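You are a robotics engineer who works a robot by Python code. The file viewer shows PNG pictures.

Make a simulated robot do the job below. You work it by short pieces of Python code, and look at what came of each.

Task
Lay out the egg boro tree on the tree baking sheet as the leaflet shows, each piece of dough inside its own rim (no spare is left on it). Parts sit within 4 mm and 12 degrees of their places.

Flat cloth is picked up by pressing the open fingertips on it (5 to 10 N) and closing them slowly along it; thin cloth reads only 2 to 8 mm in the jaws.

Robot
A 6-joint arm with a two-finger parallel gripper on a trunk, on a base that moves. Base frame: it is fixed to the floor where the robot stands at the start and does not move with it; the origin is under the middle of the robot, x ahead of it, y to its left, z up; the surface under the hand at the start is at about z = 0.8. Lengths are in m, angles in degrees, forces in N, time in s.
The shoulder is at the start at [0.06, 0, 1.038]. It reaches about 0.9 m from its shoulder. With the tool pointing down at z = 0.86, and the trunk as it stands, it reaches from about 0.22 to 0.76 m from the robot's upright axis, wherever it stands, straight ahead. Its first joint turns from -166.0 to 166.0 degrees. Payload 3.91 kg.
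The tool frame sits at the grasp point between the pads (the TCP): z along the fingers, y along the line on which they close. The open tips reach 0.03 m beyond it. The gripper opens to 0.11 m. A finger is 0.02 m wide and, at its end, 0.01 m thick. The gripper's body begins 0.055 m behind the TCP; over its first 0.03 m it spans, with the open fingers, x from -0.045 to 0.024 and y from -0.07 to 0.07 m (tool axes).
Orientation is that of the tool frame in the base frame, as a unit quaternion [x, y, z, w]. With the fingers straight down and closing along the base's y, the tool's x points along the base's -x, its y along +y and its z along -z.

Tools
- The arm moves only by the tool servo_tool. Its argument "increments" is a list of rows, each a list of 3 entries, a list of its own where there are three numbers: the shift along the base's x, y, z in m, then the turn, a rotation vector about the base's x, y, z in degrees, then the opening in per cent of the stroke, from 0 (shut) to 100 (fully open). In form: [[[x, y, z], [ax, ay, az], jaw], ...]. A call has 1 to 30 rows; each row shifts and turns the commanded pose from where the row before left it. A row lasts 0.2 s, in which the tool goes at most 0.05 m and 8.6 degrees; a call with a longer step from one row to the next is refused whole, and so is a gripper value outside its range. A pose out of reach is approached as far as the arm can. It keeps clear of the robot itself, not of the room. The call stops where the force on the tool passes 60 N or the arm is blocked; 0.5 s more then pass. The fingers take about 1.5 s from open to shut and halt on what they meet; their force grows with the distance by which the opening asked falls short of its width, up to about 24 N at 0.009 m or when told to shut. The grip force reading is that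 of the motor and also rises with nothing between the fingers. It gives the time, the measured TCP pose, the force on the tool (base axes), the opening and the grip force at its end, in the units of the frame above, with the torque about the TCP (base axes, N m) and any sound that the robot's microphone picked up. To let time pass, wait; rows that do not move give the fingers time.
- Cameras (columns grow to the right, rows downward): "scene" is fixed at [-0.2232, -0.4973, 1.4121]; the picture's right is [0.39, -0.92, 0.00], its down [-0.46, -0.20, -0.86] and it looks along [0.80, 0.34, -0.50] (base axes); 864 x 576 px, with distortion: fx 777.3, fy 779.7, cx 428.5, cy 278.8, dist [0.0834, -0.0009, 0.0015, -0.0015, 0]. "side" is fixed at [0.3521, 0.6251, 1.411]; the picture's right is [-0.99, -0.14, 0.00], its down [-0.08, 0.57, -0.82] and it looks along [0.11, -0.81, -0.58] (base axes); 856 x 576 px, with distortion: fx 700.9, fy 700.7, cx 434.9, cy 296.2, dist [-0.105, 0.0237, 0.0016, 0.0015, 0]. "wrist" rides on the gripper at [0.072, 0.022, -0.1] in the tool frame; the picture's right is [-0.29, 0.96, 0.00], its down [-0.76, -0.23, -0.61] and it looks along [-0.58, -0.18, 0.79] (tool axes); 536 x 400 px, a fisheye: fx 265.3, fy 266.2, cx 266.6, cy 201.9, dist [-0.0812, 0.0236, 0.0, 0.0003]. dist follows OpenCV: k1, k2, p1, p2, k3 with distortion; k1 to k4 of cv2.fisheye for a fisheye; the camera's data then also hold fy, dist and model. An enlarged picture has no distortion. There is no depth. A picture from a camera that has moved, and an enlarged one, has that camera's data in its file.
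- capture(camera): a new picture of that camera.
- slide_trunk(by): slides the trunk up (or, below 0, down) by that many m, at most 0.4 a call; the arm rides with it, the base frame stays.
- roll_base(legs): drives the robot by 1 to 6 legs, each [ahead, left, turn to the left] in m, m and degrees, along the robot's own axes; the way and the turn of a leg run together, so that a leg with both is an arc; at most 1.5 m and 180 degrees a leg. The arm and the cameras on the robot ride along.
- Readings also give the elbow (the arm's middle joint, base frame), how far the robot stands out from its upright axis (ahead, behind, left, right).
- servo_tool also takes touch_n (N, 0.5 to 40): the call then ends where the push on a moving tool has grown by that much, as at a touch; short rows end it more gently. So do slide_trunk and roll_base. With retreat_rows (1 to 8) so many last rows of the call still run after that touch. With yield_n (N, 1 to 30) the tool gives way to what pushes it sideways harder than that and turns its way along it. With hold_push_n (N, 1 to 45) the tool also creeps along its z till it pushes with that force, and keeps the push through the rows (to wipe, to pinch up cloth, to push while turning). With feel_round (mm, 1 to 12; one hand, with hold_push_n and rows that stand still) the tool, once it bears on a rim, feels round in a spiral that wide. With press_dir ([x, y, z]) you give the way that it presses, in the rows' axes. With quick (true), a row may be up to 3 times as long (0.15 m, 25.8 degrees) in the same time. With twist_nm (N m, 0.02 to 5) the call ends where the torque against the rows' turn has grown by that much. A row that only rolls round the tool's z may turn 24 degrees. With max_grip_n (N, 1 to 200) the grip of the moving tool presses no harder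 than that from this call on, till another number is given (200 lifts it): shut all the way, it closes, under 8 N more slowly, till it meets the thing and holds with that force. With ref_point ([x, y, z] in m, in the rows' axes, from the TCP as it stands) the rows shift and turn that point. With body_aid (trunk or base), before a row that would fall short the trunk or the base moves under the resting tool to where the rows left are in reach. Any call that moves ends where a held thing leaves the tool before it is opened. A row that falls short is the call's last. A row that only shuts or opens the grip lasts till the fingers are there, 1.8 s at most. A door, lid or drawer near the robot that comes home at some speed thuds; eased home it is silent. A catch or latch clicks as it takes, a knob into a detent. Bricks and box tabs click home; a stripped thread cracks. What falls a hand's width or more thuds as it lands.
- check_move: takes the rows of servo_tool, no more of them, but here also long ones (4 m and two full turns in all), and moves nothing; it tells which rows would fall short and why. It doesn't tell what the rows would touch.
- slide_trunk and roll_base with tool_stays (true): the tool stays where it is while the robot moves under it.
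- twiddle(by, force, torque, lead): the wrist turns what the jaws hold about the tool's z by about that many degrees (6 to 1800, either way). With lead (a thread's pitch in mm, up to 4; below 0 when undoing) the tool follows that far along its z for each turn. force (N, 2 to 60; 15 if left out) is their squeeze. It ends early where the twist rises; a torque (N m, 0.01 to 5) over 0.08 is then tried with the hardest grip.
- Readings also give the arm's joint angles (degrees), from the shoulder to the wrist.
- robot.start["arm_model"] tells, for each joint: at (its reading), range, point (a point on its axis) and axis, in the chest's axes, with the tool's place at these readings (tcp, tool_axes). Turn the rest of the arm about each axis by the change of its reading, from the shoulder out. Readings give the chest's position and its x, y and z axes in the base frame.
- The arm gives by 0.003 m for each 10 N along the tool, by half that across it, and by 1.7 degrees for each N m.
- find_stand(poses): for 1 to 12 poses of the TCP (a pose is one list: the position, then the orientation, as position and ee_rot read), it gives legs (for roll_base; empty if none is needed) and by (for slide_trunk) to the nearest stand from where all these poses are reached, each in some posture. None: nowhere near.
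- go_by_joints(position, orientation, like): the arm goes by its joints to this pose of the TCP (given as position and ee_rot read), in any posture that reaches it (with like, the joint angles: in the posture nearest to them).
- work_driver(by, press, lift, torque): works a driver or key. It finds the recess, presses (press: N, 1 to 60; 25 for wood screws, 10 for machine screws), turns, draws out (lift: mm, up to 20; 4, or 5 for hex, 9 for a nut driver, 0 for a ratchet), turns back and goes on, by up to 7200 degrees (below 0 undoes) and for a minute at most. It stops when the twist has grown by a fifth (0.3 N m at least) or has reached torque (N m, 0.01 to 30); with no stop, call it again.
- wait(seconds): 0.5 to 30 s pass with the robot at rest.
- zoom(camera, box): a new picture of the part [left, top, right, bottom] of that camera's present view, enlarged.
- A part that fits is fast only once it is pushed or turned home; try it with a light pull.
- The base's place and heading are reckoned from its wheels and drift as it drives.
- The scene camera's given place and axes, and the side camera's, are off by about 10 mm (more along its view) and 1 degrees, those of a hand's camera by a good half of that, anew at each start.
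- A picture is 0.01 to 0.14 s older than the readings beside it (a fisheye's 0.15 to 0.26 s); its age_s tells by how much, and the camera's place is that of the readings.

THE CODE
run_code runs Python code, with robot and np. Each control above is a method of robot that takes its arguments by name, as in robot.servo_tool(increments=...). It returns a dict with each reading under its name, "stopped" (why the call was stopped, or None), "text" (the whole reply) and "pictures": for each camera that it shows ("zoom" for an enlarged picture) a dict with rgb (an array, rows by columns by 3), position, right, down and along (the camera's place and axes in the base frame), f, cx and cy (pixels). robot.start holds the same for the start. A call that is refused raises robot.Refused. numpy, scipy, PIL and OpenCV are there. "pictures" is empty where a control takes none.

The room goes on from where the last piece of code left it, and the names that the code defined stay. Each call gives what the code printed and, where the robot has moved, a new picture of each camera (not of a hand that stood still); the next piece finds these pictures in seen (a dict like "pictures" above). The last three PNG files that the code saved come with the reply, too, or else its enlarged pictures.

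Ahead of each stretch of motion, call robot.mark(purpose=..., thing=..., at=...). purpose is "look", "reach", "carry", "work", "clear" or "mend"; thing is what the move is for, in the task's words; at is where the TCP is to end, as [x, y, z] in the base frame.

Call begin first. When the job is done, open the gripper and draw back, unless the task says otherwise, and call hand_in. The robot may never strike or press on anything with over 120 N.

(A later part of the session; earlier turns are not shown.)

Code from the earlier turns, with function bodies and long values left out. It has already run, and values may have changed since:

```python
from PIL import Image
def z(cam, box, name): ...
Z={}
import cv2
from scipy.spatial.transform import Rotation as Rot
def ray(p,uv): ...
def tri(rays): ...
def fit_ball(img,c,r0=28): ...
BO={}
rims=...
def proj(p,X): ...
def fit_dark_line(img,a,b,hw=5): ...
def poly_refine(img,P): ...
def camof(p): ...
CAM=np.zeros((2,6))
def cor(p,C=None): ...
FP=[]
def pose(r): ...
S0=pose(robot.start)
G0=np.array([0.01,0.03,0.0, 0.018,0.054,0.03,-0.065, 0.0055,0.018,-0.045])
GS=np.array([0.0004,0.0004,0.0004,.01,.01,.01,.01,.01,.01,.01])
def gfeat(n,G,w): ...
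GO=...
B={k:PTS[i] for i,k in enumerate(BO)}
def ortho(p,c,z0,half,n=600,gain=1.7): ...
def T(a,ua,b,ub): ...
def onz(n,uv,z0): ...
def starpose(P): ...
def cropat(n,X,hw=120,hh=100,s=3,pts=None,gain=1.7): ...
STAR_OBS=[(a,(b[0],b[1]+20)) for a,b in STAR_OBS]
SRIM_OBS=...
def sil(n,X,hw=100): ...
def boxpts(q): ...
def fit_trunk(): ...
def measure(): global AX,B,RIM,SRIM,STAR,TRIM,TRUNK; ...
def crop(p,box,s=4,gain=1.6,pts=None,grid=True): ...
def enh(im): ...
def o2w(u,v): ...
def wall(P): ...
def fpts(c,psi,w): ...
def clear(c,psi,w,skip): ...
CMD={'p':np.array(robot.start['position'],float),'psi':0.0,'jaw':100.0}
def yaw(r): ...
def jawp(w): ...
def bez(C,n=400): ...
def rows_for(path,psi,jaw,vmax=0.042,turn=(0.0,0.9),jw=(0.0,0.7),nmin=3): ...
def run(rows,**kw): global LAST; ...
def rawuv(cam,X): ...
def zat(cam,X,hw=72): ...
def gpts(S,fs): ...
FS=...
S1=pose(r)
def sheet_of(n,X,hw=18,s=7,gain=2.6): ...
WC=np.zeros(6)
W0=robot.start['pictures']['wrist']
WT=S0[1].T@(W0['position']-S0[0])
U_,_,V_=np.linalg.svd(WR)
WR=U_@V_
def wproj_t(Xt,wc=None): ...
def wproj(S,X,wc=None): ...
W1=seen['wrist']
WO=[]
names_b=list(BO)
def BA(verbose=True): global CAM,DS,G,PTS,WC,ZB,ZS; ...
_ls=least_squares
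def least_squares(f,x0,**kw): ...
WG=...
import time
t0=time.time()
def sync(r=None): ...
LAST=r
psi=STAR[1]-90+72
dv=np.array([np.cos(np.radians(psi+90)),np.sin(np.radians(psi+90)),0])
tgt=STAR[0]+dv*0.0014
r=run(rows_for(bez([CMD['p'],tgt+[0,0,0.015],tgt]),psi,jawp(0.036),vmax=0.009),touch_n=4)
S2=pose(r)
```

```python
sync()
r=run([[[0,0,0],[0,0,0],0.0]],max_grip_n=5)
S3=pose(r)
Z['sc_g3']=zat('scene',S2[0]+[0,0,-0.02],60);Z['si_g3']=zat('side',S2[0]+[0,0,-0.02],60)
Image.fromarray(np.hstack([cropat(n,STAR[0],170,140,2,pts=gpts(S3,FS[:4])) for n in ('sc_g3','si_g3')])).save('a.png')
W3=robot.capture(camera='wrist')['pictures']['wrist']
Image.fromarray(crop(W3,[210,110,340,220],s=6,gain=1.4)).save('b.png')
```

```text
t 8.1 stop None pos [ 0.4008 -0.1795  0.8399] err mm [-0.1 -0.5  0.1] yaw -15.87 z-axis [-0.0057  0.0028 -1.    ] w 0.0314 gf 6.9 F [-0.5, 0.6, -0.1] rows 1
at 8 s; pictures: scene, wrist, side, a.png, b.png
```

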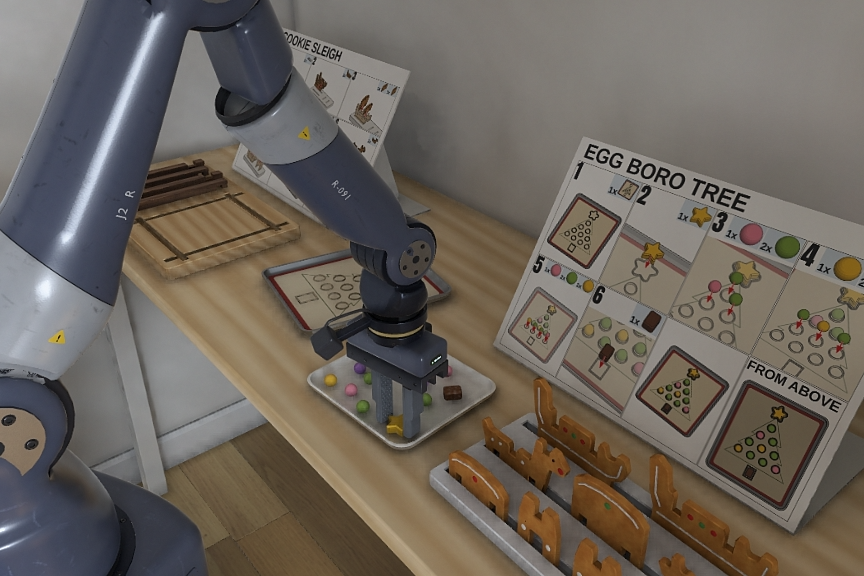

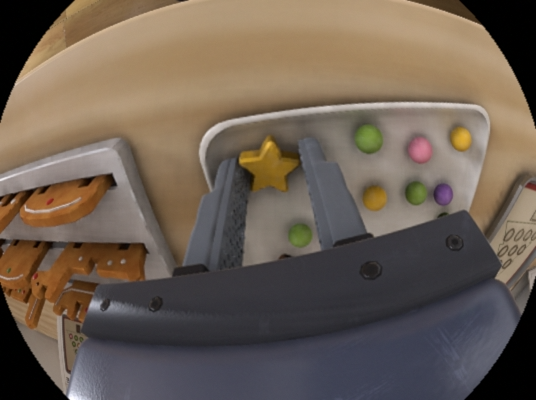

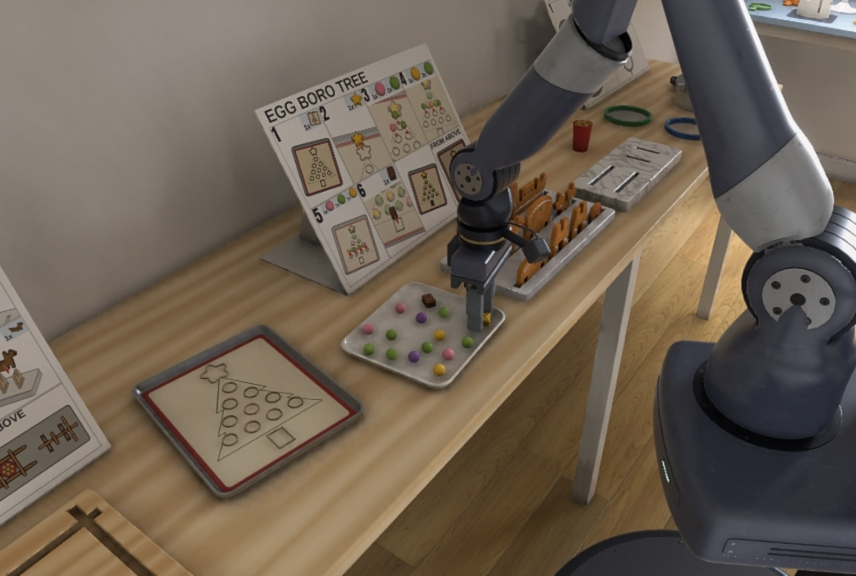

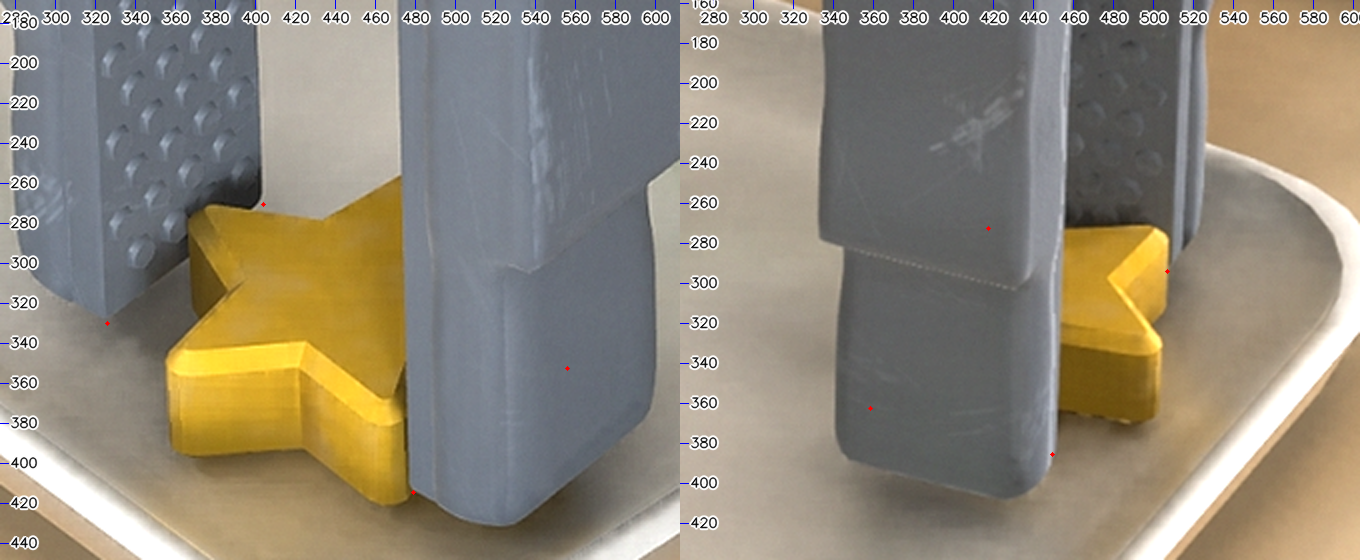

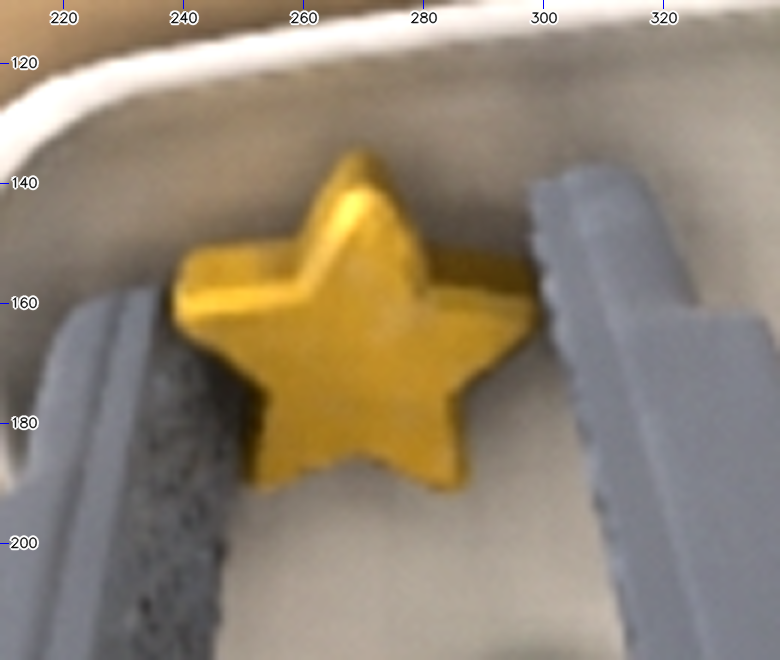

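```python
def arc(p0,p1,ztop):
    p0=np.array(p0);p1=np.array(p1)
    a=np.r_[p0[:2],ztop];b=np.r_[p1[:2],ztop]
    return bez([p0,(p0+3*a)/4,a,b,(p1+3*b)/4,p1])
def Rz(psi): return Rot.from_euler('z',psi,degrees=True).as_matrix()@np.diag([-1.,1,-1])
sync()
psi=yaw(LAST)+(AX+72-STAR[1])
tgt=SRIM[0]-Rz(psi)@[0,-0.0013,0];tgt[2]=0.8399+0.009
rows=rows_for(arc(CMD['p'],tgt,0.90),psi,0.0,vmax=0.04,turn=(0.08,0.9))
print(robot.check_move(increments=rows)['text'])
robot.mark(purpose='carry',thing='star',at=[float(x) for x in tgt-[0,0,0.009]])
r=run(rows);print(r['joint angles'],r['chest position'],r['trunk travel left (down, up)'])
S4=pose(r)
Z['sc_g4']=zat('scene',S4[0]+[0,0,0.022],66);Z['si_g4']=zat('side',S4[0]+[0,0,0.025],80)
X=gpts(S4,FS)
Image.fromarray(np.vstack([sheet_of('sc_g4',X[:4],gain=1.8),sheet_of('sc_g4',X[4:8]),sheet_of('si_g4',X[:4],gain=1.8),sheet_of('si_g4',X[4:8])])).save('a.png')
Image.fromarray(np.hstack([cropat(n,SRIM[0]+[0,0,0.012],120,100,3) for n in ('sc_g4','si_g4')])).save('b.png')
W4=robot.capture(camera='wrist')['pictures']['wrist']
SRP=np.array([T('sc_srim',a,'si_srim',b)[0] for a,b in SRIM_OBS])
Image.fromarray(crop(W4,[190,20,390,220],s=5,gain=1.2,pts=wproj(S4,np.r_[SRP,PTS[13:22]]))).save('c.png')
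```

```text
every row is in reach
t 11.8 stop None pos [ 0.7378 -0.0249  0.8465] err mm [ 1.8  0.8 -2.4] yaw 15.06 z-axis [-0.0028  0.0057 -1.    ] w 0.0313 gf 5.9 F [-1.1, -0.2, -0.6] rows 17
[2.2, 78.3, 0.0, 21.7, 0.3, 80.0, -17.4] [0.002, 0.0003, 1.0381] [-0.478, 0.112]
at 12 s; pictures: scene, wrist, side, a.png, b.png, c.png
```

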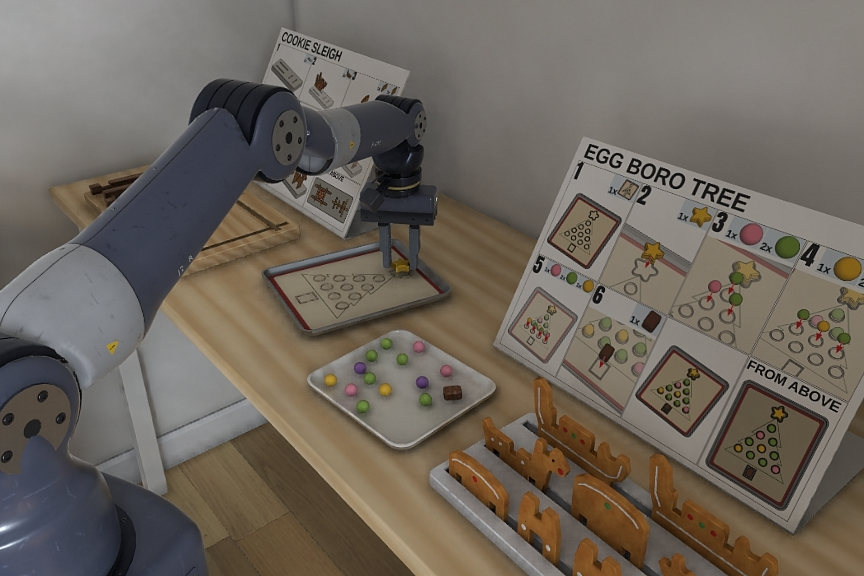

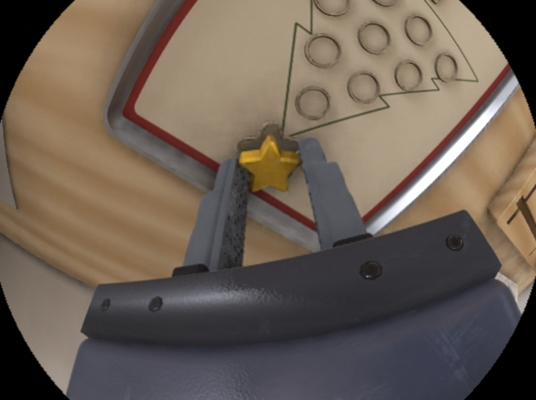

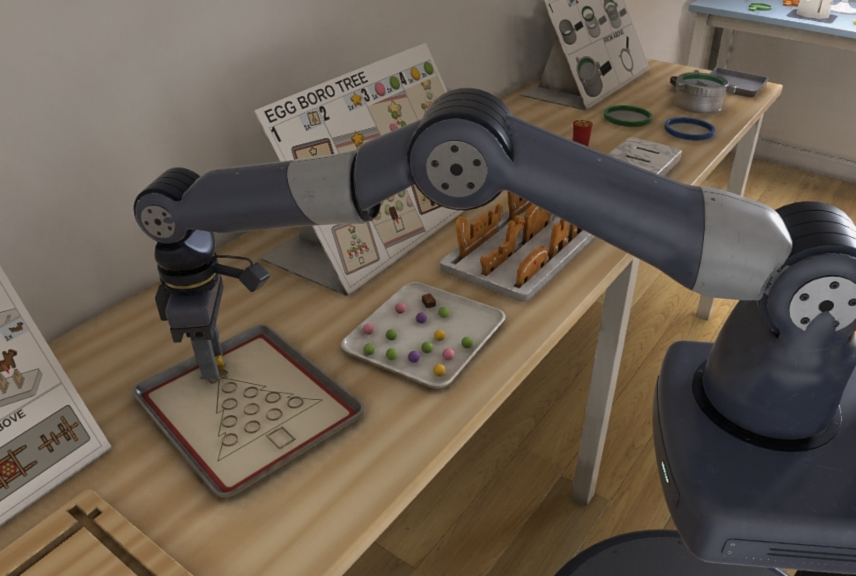

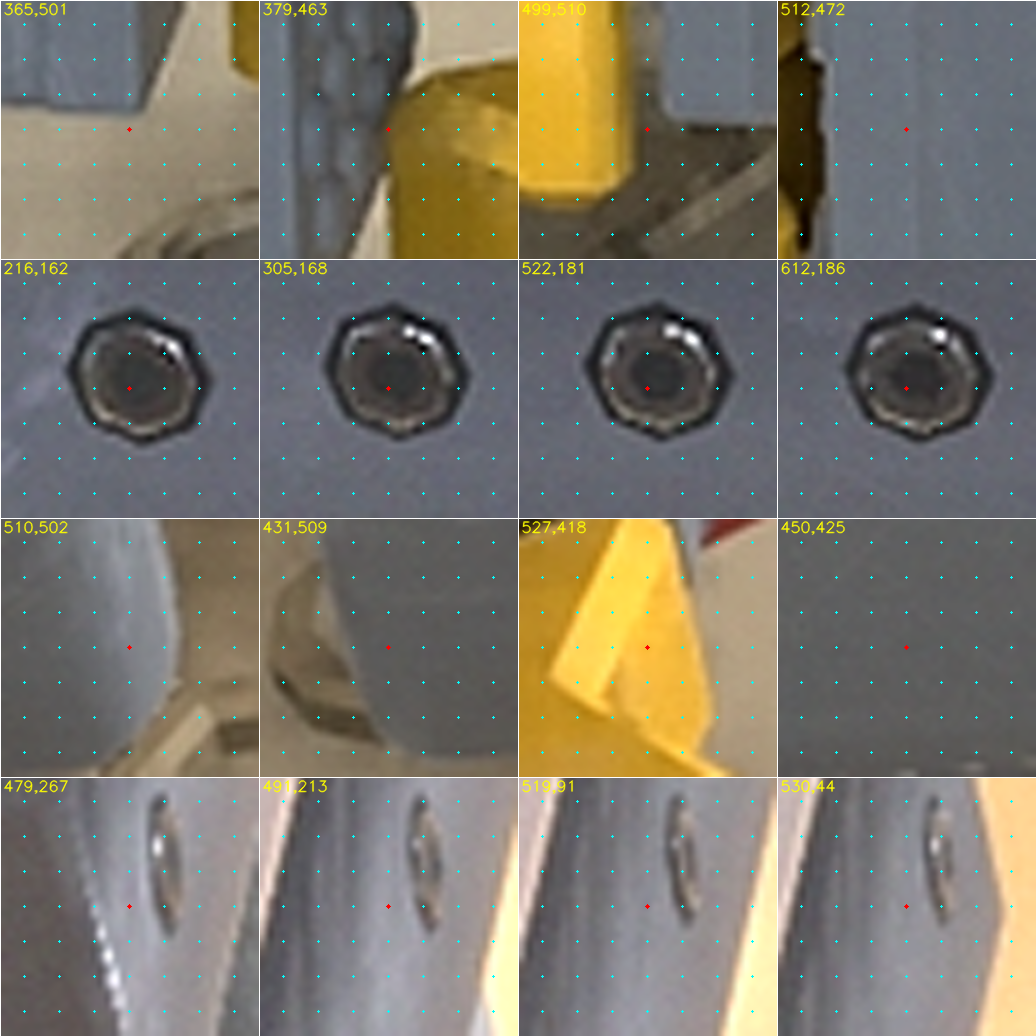

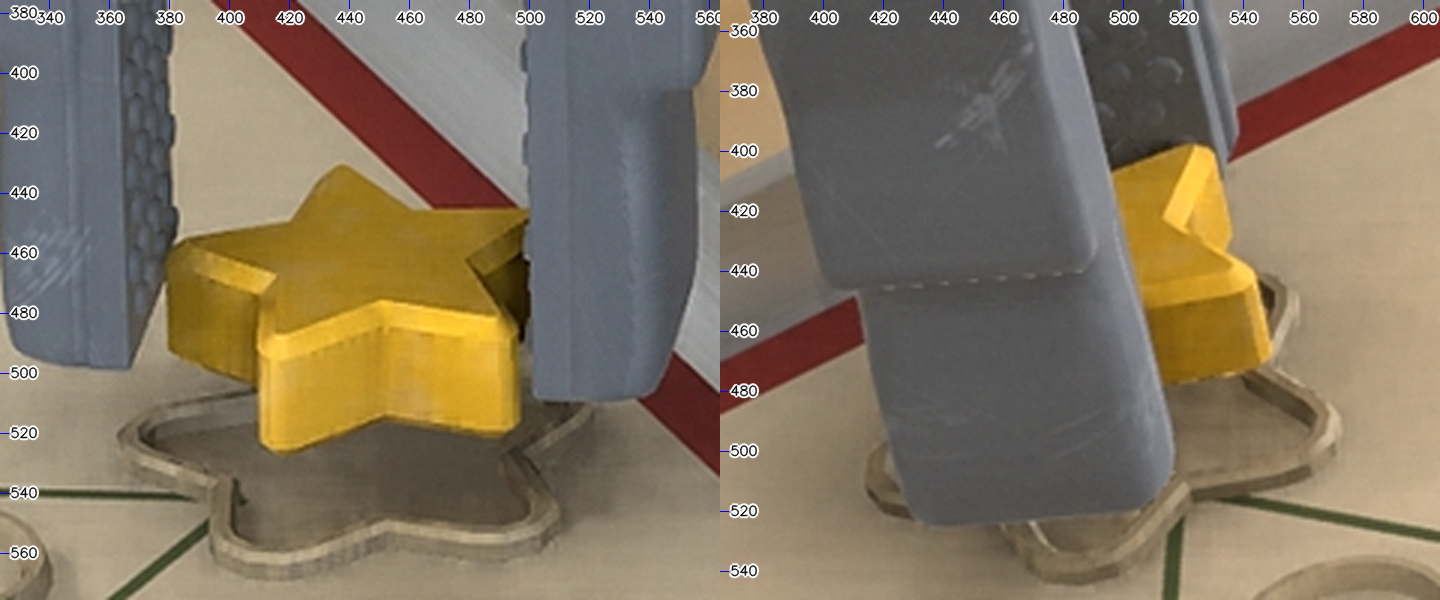

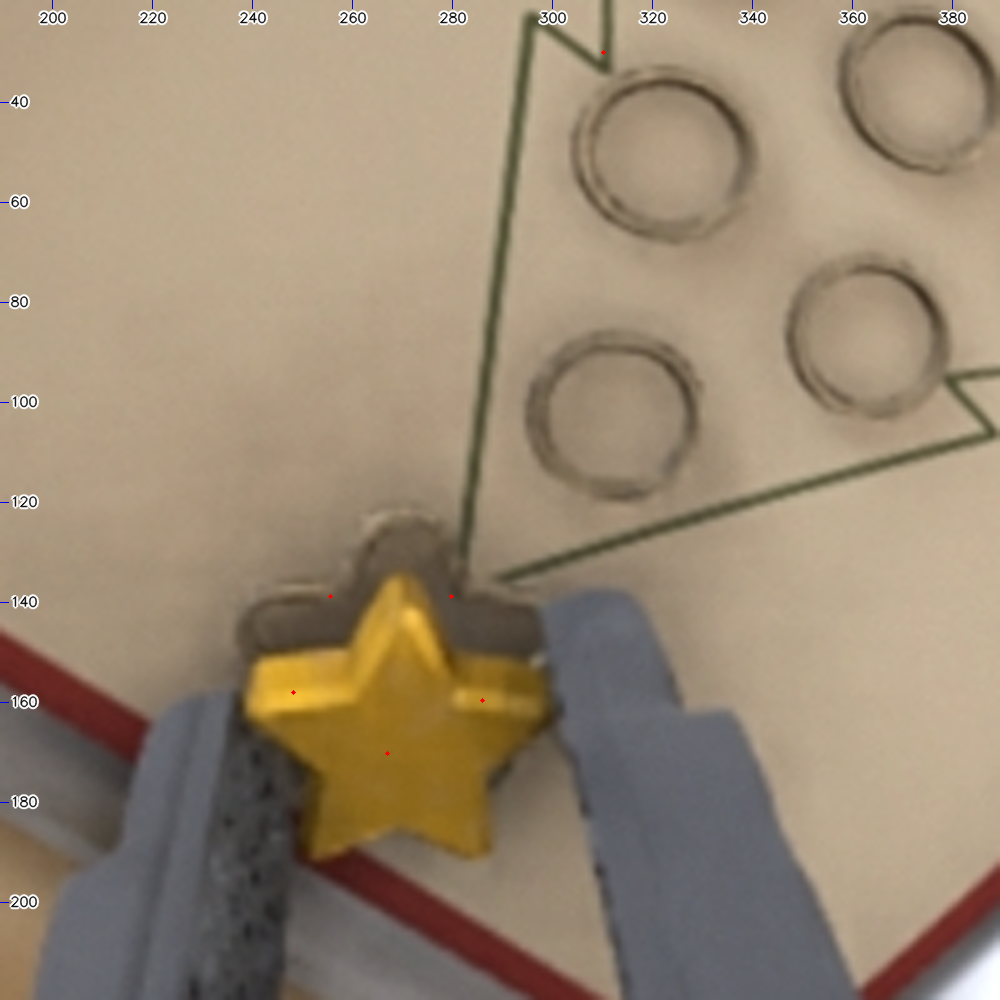

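```python
for ft,uv in [(('pad',1,1),(366.7,498.7)),(('pad',1,-1),(501.5,509)),(('so',0,1),(217.4,160.5)),(('si',0,1),(306.3,165.8)),(('si',0,-1),(523.8,178.6)),(('so',0,-1),(613.9,183.9))]: GO.append((S4,'sc_g4',ft,uv,0.7))
for ft,uv in [(('so',0,1),(484.3,261)),(('si',0,1),(496.3,207)),(('si',0,-1),(524,84.5)),(('so',0,-1),(534.8,37.5))]: GO.append((S4,'si_g4',ft,uv,1.0))
for i,uv,s in [(20,(311,34),.5),(21,(295.7,22),.5),(13,(389.3,106),.7),(16,(478.5,81.5),1.2)]: WO.append((S4,i,uv,s))
BA();measure()
X,e=T('sc_g4',(451,475.3),'si_g4',(513.5,422));print(X,e)
P=[onz('sc_g4',uv,X[2]) for uv in [(451,475.3),(415.5,467),(479.5,462.5),(461,446),(419,449.5)]]
hs=starpose(P);print('held',hs,'to go',SRIM[0]-hs[0])
print('by pose',SRIM[0]-(S4[0]+DS[-1,:3]+S4[1]@[0,-0.0013,0.023]))
```

```text
cam [[-0.0096  0.0034 -0.001 ]
 [ 0.001  -0.0071 -0.0013]] [[ 0.5338 -0.1743  0.2333]
 [-0.1321 -0.3283 -0.0593]] wc [-0.0038 -0.0038  0.0043] [-0.4209 -0.1574 -0.2138]
G [ 0.0096  0.0297  0.0007  0.0233  0.046   0.0252 -0.0644  0.0055  0.0149 -0.0483] zb,zs 0.8114076303318546 0.8046503640954699
sd ball [0.0003 0.0003 0.0005] sd sheet [0.0004 0.0004 0.0005]
pose offs [[ 0.24 -0.27  0.01  0.04  0.03 -0.03]
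 [-0.06  0.38 -0.43 -0.06 -0.05 -0.02]
 [-0.16 -0.11  0.43 -0.03  0.05 -0.03]]
rms [0.29, 0.12, 0.41, 0.68]
[[ 0.4  0.2 -1.1  0.1  0.  -0.3  0.  -0.   0.3  0.   0.  -0.5 -0.2  0.7  0.1  0.3  0.2  0.1 -0.4  0.3  0.   0.1  0.1 -0.7 -0.8  0.1 -0.1  0.   0.1
  -0.   0.2  0.2  0.1]
 [ 0.6  0.2 -0.8 -1.1 -0.1  0.1  0.1  0.4 -0.1  0.  -0.   0.4 -0.6  1.   0.  -0.4 -0.6 -0.3 -0.2  0.2  0.4  0.1  0.1  0.8 -0.6 -0.6 -0.4  0.2  0.4
  -0.2 -0.1  0.1  0.1]]
[[ 0.  -0.1 -0.3 -0.1 -0.3 -0.3  0.9  0.5  0.1  1.5  1.1 -0.9 -0.3 -0.2 -0.2 -1.1  0.2 -0.1]
 [ 1.1  0.1  0.3 -0.3 -0.5 -0.7  0.2 -1.5 -0.9  1.4 -0.2 -0.7 -0.5  0.4  0.2  1.3  0.2  0.5]]
star (array([ 0.4009, -0.1796,  0.8163]), np.float64(2.145301250318198), array([0.008 , 0.008 , 0.0082, 0.0079, 0.0079])) [np.float64(0.06), np.float64(0.17), np.float64(0.07), np.float64(0.05), np.float64(0.05)]
srim (array([ 0.7375, -0.0259,  0.8061]), np.float64(32.88677446418802), array([0.0115, 0.011 , 0.0114, 0.0111, 0.0114])) [np.float64(0.13), np.float64(0.05), np.float64(0.17), np.float64(0.28), np.float64(0.14)]
trim (array([0.6139, 0.0731, 0.8064]), np.float64(-39.904391699809416)) [0.0288 0.0218 0.0293 0.0232] [np.float64(0.27), np.float64(0.13), np.float64(0.14), np.float64(0.21)]
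axis -38.72403566138419 0.1583546946192911
trunk [  0.4797  -0.216    0.8113 -60.0155   0.0216   0.0155   0.011    0.0029   0.001 ] 0.44706140086790425
[ 0.7313 -0.0308  0.8242] [np.float64(8.005019297533957e-06), np.float64(8.005019297391036e-06)]
held (array([ 0.7377, -0.0263,  0.8242]), np.float64(33.516635282198564), array([0.0078, 0.0078, 0.0084, 0.0079, 0.0084])) to go [-0.0002  0.0003 -0.0181]
by pose [-0.0005  0.0002 -0.0178]
at 12 s; pictures: none, as the robot has not moved
```

```python
sync()
tgt=CMD['p']+[-0.0003,0.0003,-0.0088]
robot.mark(purpose='carry',thing='star',at=[float(x) for x in tgt])
r=run(rows_for(bez([CMD['p'],tgt]),CMD['psi'],0.0,vmax=0.005),touch_n=3)
S5=pose(r)
Z['sc_g5']=zat('scene',S4[0]+[0,0,0.022],66);Z['si_g5']=zat('side',S4[0]+[0,0,0.025],80)
def track(n0,n1,uv,X0,X1,hw=14,sr=25):
    a=Z[n0]['rgb'].astype(np.float32);b=Z[n1]['rgb'].astype(np.float32)
    u,v=int(round(uv[0])),int(round(uv[1]));d=proj(cor(Z[n1]),X1)[0]-proj(cor(Z[n0]),X0)[0]
    U,V=int(u+d[0]),int(v+d[1])
    b=np.pad(b,((60,60),(60,60),(0,0)),mode='edge')
    m=cv2.matchTemplate(b[V+60-hw-sr:V+61+hw+sr,U+60-hw-sr:U+61+hw+sr],a[v-hw:v+hw+1,u-hw:u+hw+1],cv2.TM_CCOEFF_NORMED)
    j,i=np.unravel_index(m.argmax(),m.shape);return np.array([U+i-sr+uv[0]-u,V+j-sr+uv[1]-v]),m.max()
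X1=X+S5[0]-S4[0]
a,qa=track('sc_g4','sc_g5',(451,475.3),X,X1);b,qb=track('si_g4','si_g5',(513.5,422),X,X1,hw=10)
Xn,e=T('sc_g5',a,'si_g5',b);print(qa,qb,Xn,e,'centre off',hs[0]+Xn-X-SRIM[0],'top over sheet',Xn[2]-ZS)
Image.fromarray(np.hstack([cropat(n,SRIM[0]+[0,0,0.012],120,100,3) for n in ('sc_g5','si_g5')])).save('b.png')
```

```text
t 12.7 stop None pos [ 0.7365 -0.024   0.8395] err mm [-1.   0.6  1.8] yaw 15.06 z-axis [-0.0008  0.006  -1.    ] w 0.0313 gf 6.5 F [-0.2, -0.1, 1.9] rows 3
0.946307 0.95428777 [ 0.7304 -0.0307  0.8167] [np.float64(6.891479071307274e-06), np.float64(6.891479071801803e-06)] centre off [-0.0006 -0.0003  0.0106] top over sheet 0.012059860691718605
at 13 s; pictures: scene, wrist, side, b.png
```

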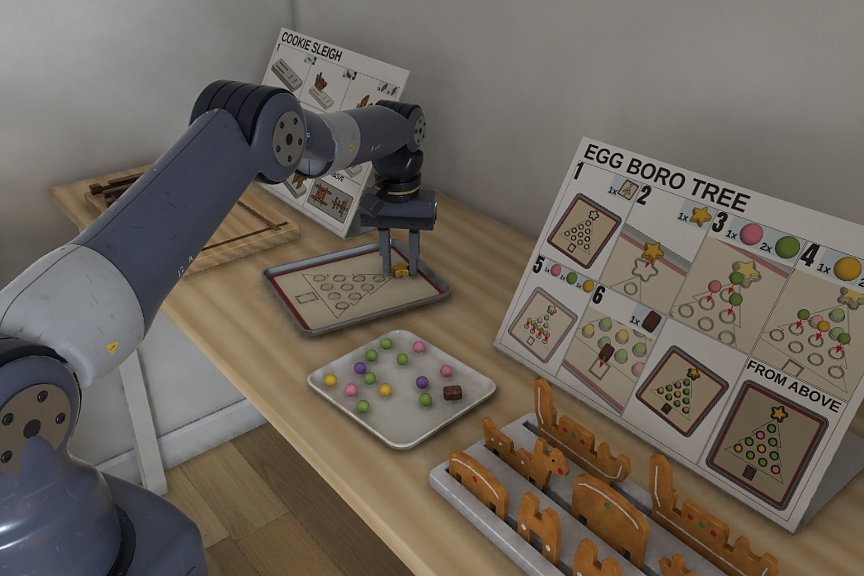

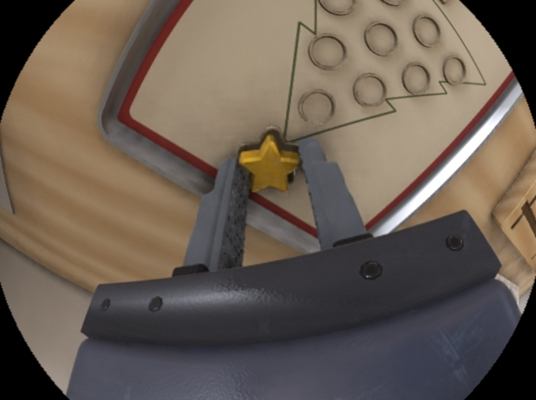

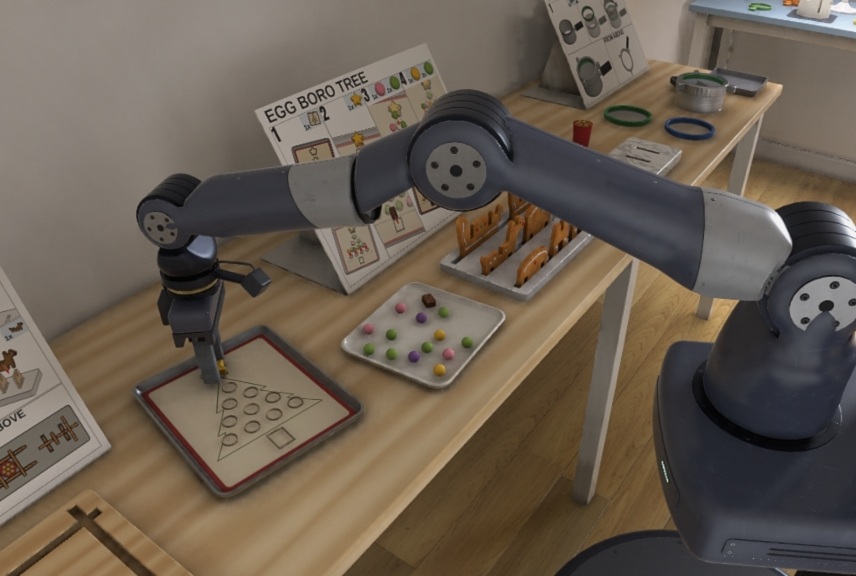

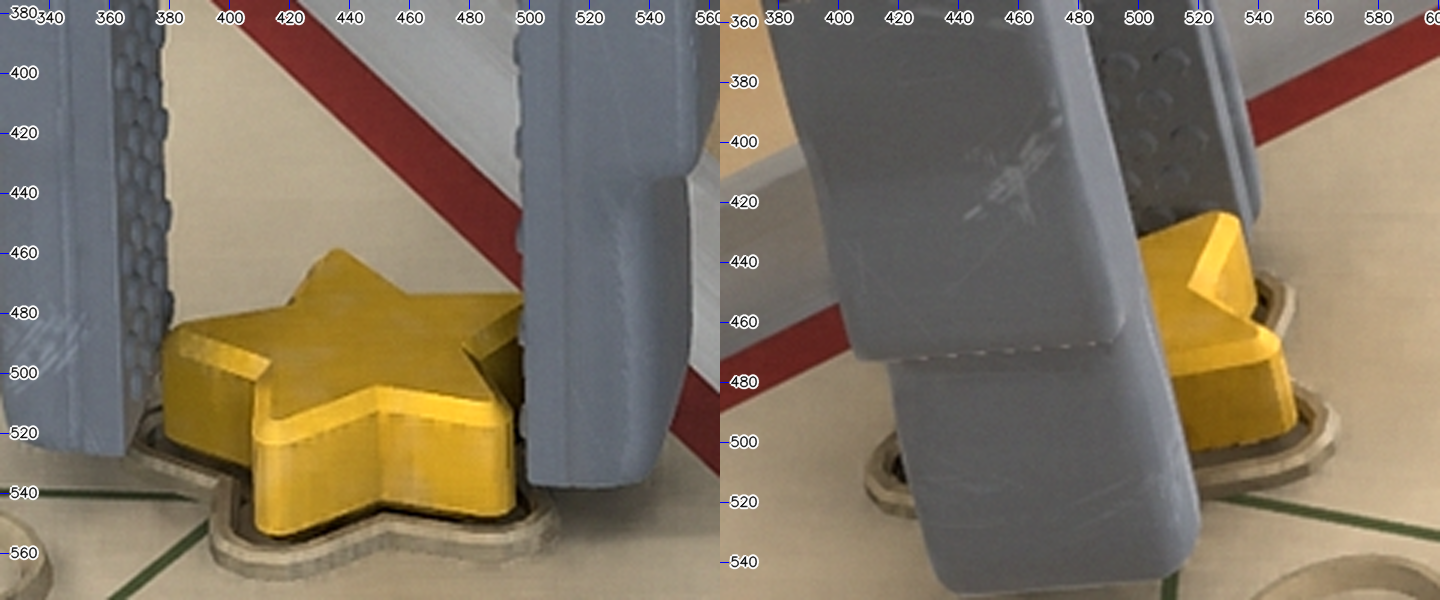

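```python
r=robot.wait(seconds=0.5);print(r['position'],r['mean force'],r['torque']);LAST=r
if r['mean force'][2]<0.8:
    sync()
    r=run([[[0.0002,0,-0.0012],[0,0,0],0.0]],touch_n=3)
S5=pose(r)
Z['sc_g5']=zat('scene',S4[0]+[0,0,0.022],66);Z['si_g5']=zat('side',S4[0]+[0,0,0.025],80)
X1=X+S5[0]-S4[0]
a,qa=track('sc_g4','sc_g5',(451,475.3),X,X1);b,qb=track('si_g4','si_g5',(513.5,422),X,X1,hw=10)
Xn,e=T('sc_g5',a,'si_g5',b);print(qa,qb,Xn,e,'centre off',hs[0]+Xn-X-SRIM[0],'top over sheet',Xn[2]-ZS)
Image.fromarray(np.hstack([cropat(n,SRIM[0]+[0,0,0.012],120,100,3) for n in ('sc_g5','si_g5')])).save('b.png')
```

```text
[0.7366, -0.024, 0.8394] [0.21, 0.26, 2.02] [0.01, 0.03, 0.02]
0.96324503 0.97301096 [ 0.7304 -0.0307  0.8167] [np.float64(6.891479071307274e-06), np.float64(6.891479071801803e-06)] centre off [-0.0006 -0.0003  0.0106] top over sheet 0.012059860691718605
at 13 s; pictures: scene, wrist, side, b.png
```

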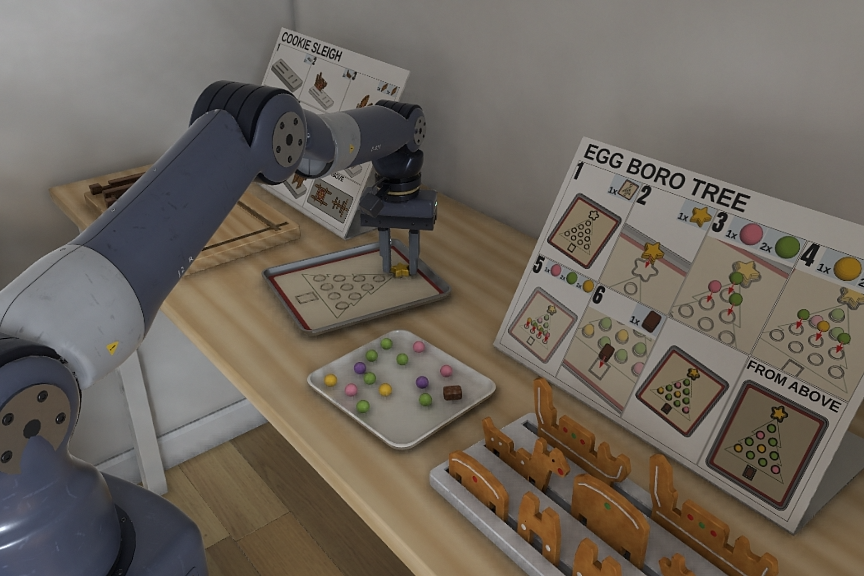

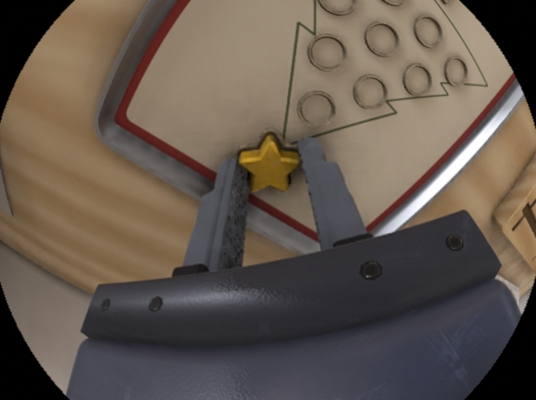

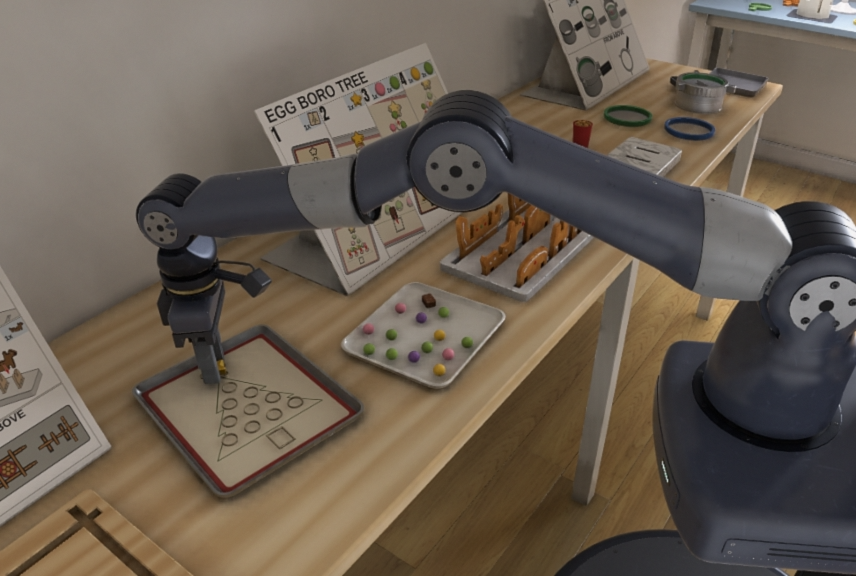

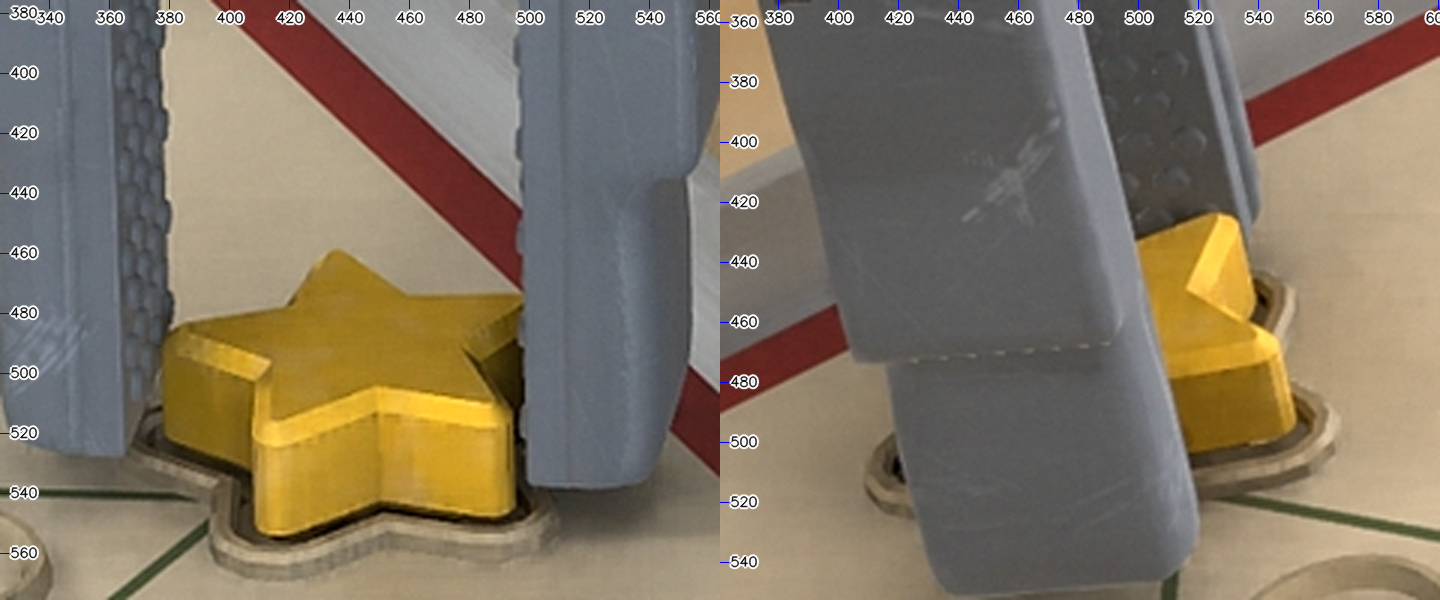

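```python
sync()
robot.mark(purpose='clear',thing='star',at=[float(x) for x in CMD['p']])
r=run([[[0,0,0],[0,0,0],jawp(0.038)]])
Z['sc_g5']=zat('scene',S4[0]+[0,0,0.022],66);Z['si_g5']=zat('side',S4[0]+[0,0,0.025],80)
a,qa=track('sc_g4','sc_g5',(451,475.3),X,X1);b,qb=track('si_g4','si_g5',(513.5,422),X,X1,hw=10)
Xn,e=T('sc_g5',a,'si_g5',b);print(qa,qb,Xn,e,'centre off',hs[0]+Xn-X-SRIM[0],'top over sheet',Xn[2]-ZS)
Image.fromarray(np.hstack([cropat(n,SRIM[0]+[0,0,0.012],120,100,3) for n in ('sc_g5','si_g5')])).save('b.png')
# rim lattice
RX={k:T('sc_sheet',a,'si_sheet',b)[0] for k,(a,b) in rims.items()}
def lat(q,k):
    i,j=int(k[1]),int(k[2]);u=np.array([np.cos(q[2]),np.sin(q[2])]);v=np.array([-u[1],u[0]])
    return q[:2]-u*q[3]*(i-1)+v*q[4]*((i+1)/2-j)
s=least_squares(lambda q:np.concatenate([lat(q,k)-RX[k][:2] for k in RX]),[0.7,0,-0.67,0.027,0.031])
print(s.x,np.degrees(s.x[2]),np.abs(s.fun).max())
RIM={k:np.r_[lat(s.x,k),ZS] for k in RX}
an=np.linspace(0,2*np.pi,12,endpoint=False)
pts=np.concatenate([RIM[k]+np.c_[0.0092*np.cos(an),0.0092*np.sin(an),np.full(12,0.0025)] for k in RIM])
Image.fromarray(np.hstack([cropat(n,RIM['r32'],180,140,2,pts=pts) for n in ('sc_trim','si_trim')])).save('a.png')
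print(RIM,B)
```

```text
t 13.9 stop None pos [ 0.7363 -0.0248  0.8392] err mm [-0.3 -0.8 -0.2] yaw 15.06 z-axis [ 0.0008 -0.006  -1.    ] w 0.0378 gf 0.1 F [0.4, 0.0, 0.2] rows 1
0.9634595 0.9720692 [ 0.7306 -0.0301  0.8159] [np.float64(8.725635259093418e-06), np.float64(8.725635259186311e-06)] centre off [-0.0004  0.0004  0.0098] top over sheet 0.011273854735978306
[ 0.707  -0.0015 -0.6793  0.027   0.0311] -38.92302983046411 0.00012458765329970145
{'r11': array([ 0.707 , -0.0015,  0.8047]), 'r21': array([0.6958, 0.0275, 0.8047]), 'r22': array([0.6763, 0.0033, 0.8047]), 'r31': array([0.6845, 0.0565, 0.8047]), 'r32': array([0.665 , 0.0324, 0.8047]), 'r33': array([0.6455, 0.0082, 0.8047]), 'r41': array([0.6733, 0.0856, 0.8047]), 'r42': array([0.6538, 0.0614, 0.8047]), 'r43': array([0.6343, 0.0372, 0.8047]), 'r44': array([0.6148, 0.0131, 0.8047])} {'g1': array([ 0.5434, -0.0942,  0.8114]), 'g2': array([ 0.5113, -0.0881,  0.8114]), 'g3': array([ 0.5193, -0.1291,  0.8114]), 'g4': array([ 0.4664, -0.1081,  0.8114]), 'g5': array([ 0.4138, -0.1259,  0.8114]), 'g6': array([ 0.4543, -0.1903,  0.8114]), 'p1': array([ 0.5536, -0.1376,  0.8114]), 'p2': array([ 0.5179, -0.1921,  0.8114]), 'p3': array([ 0.4365, -0.0975,  0.8114]), 'y1': array([ 0.4441, -0.0643,  0.8114]), 'y2': array([ 0.4532, -0.1365,  0.8114]), 'v1': array([ 0.4809, -0.0865,  0.8114]), 'v2': array([ 0.4843, -0.1729,  0.8114])}
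at 14 s; pictures: scene, wrist, side, b.png, a.png
```

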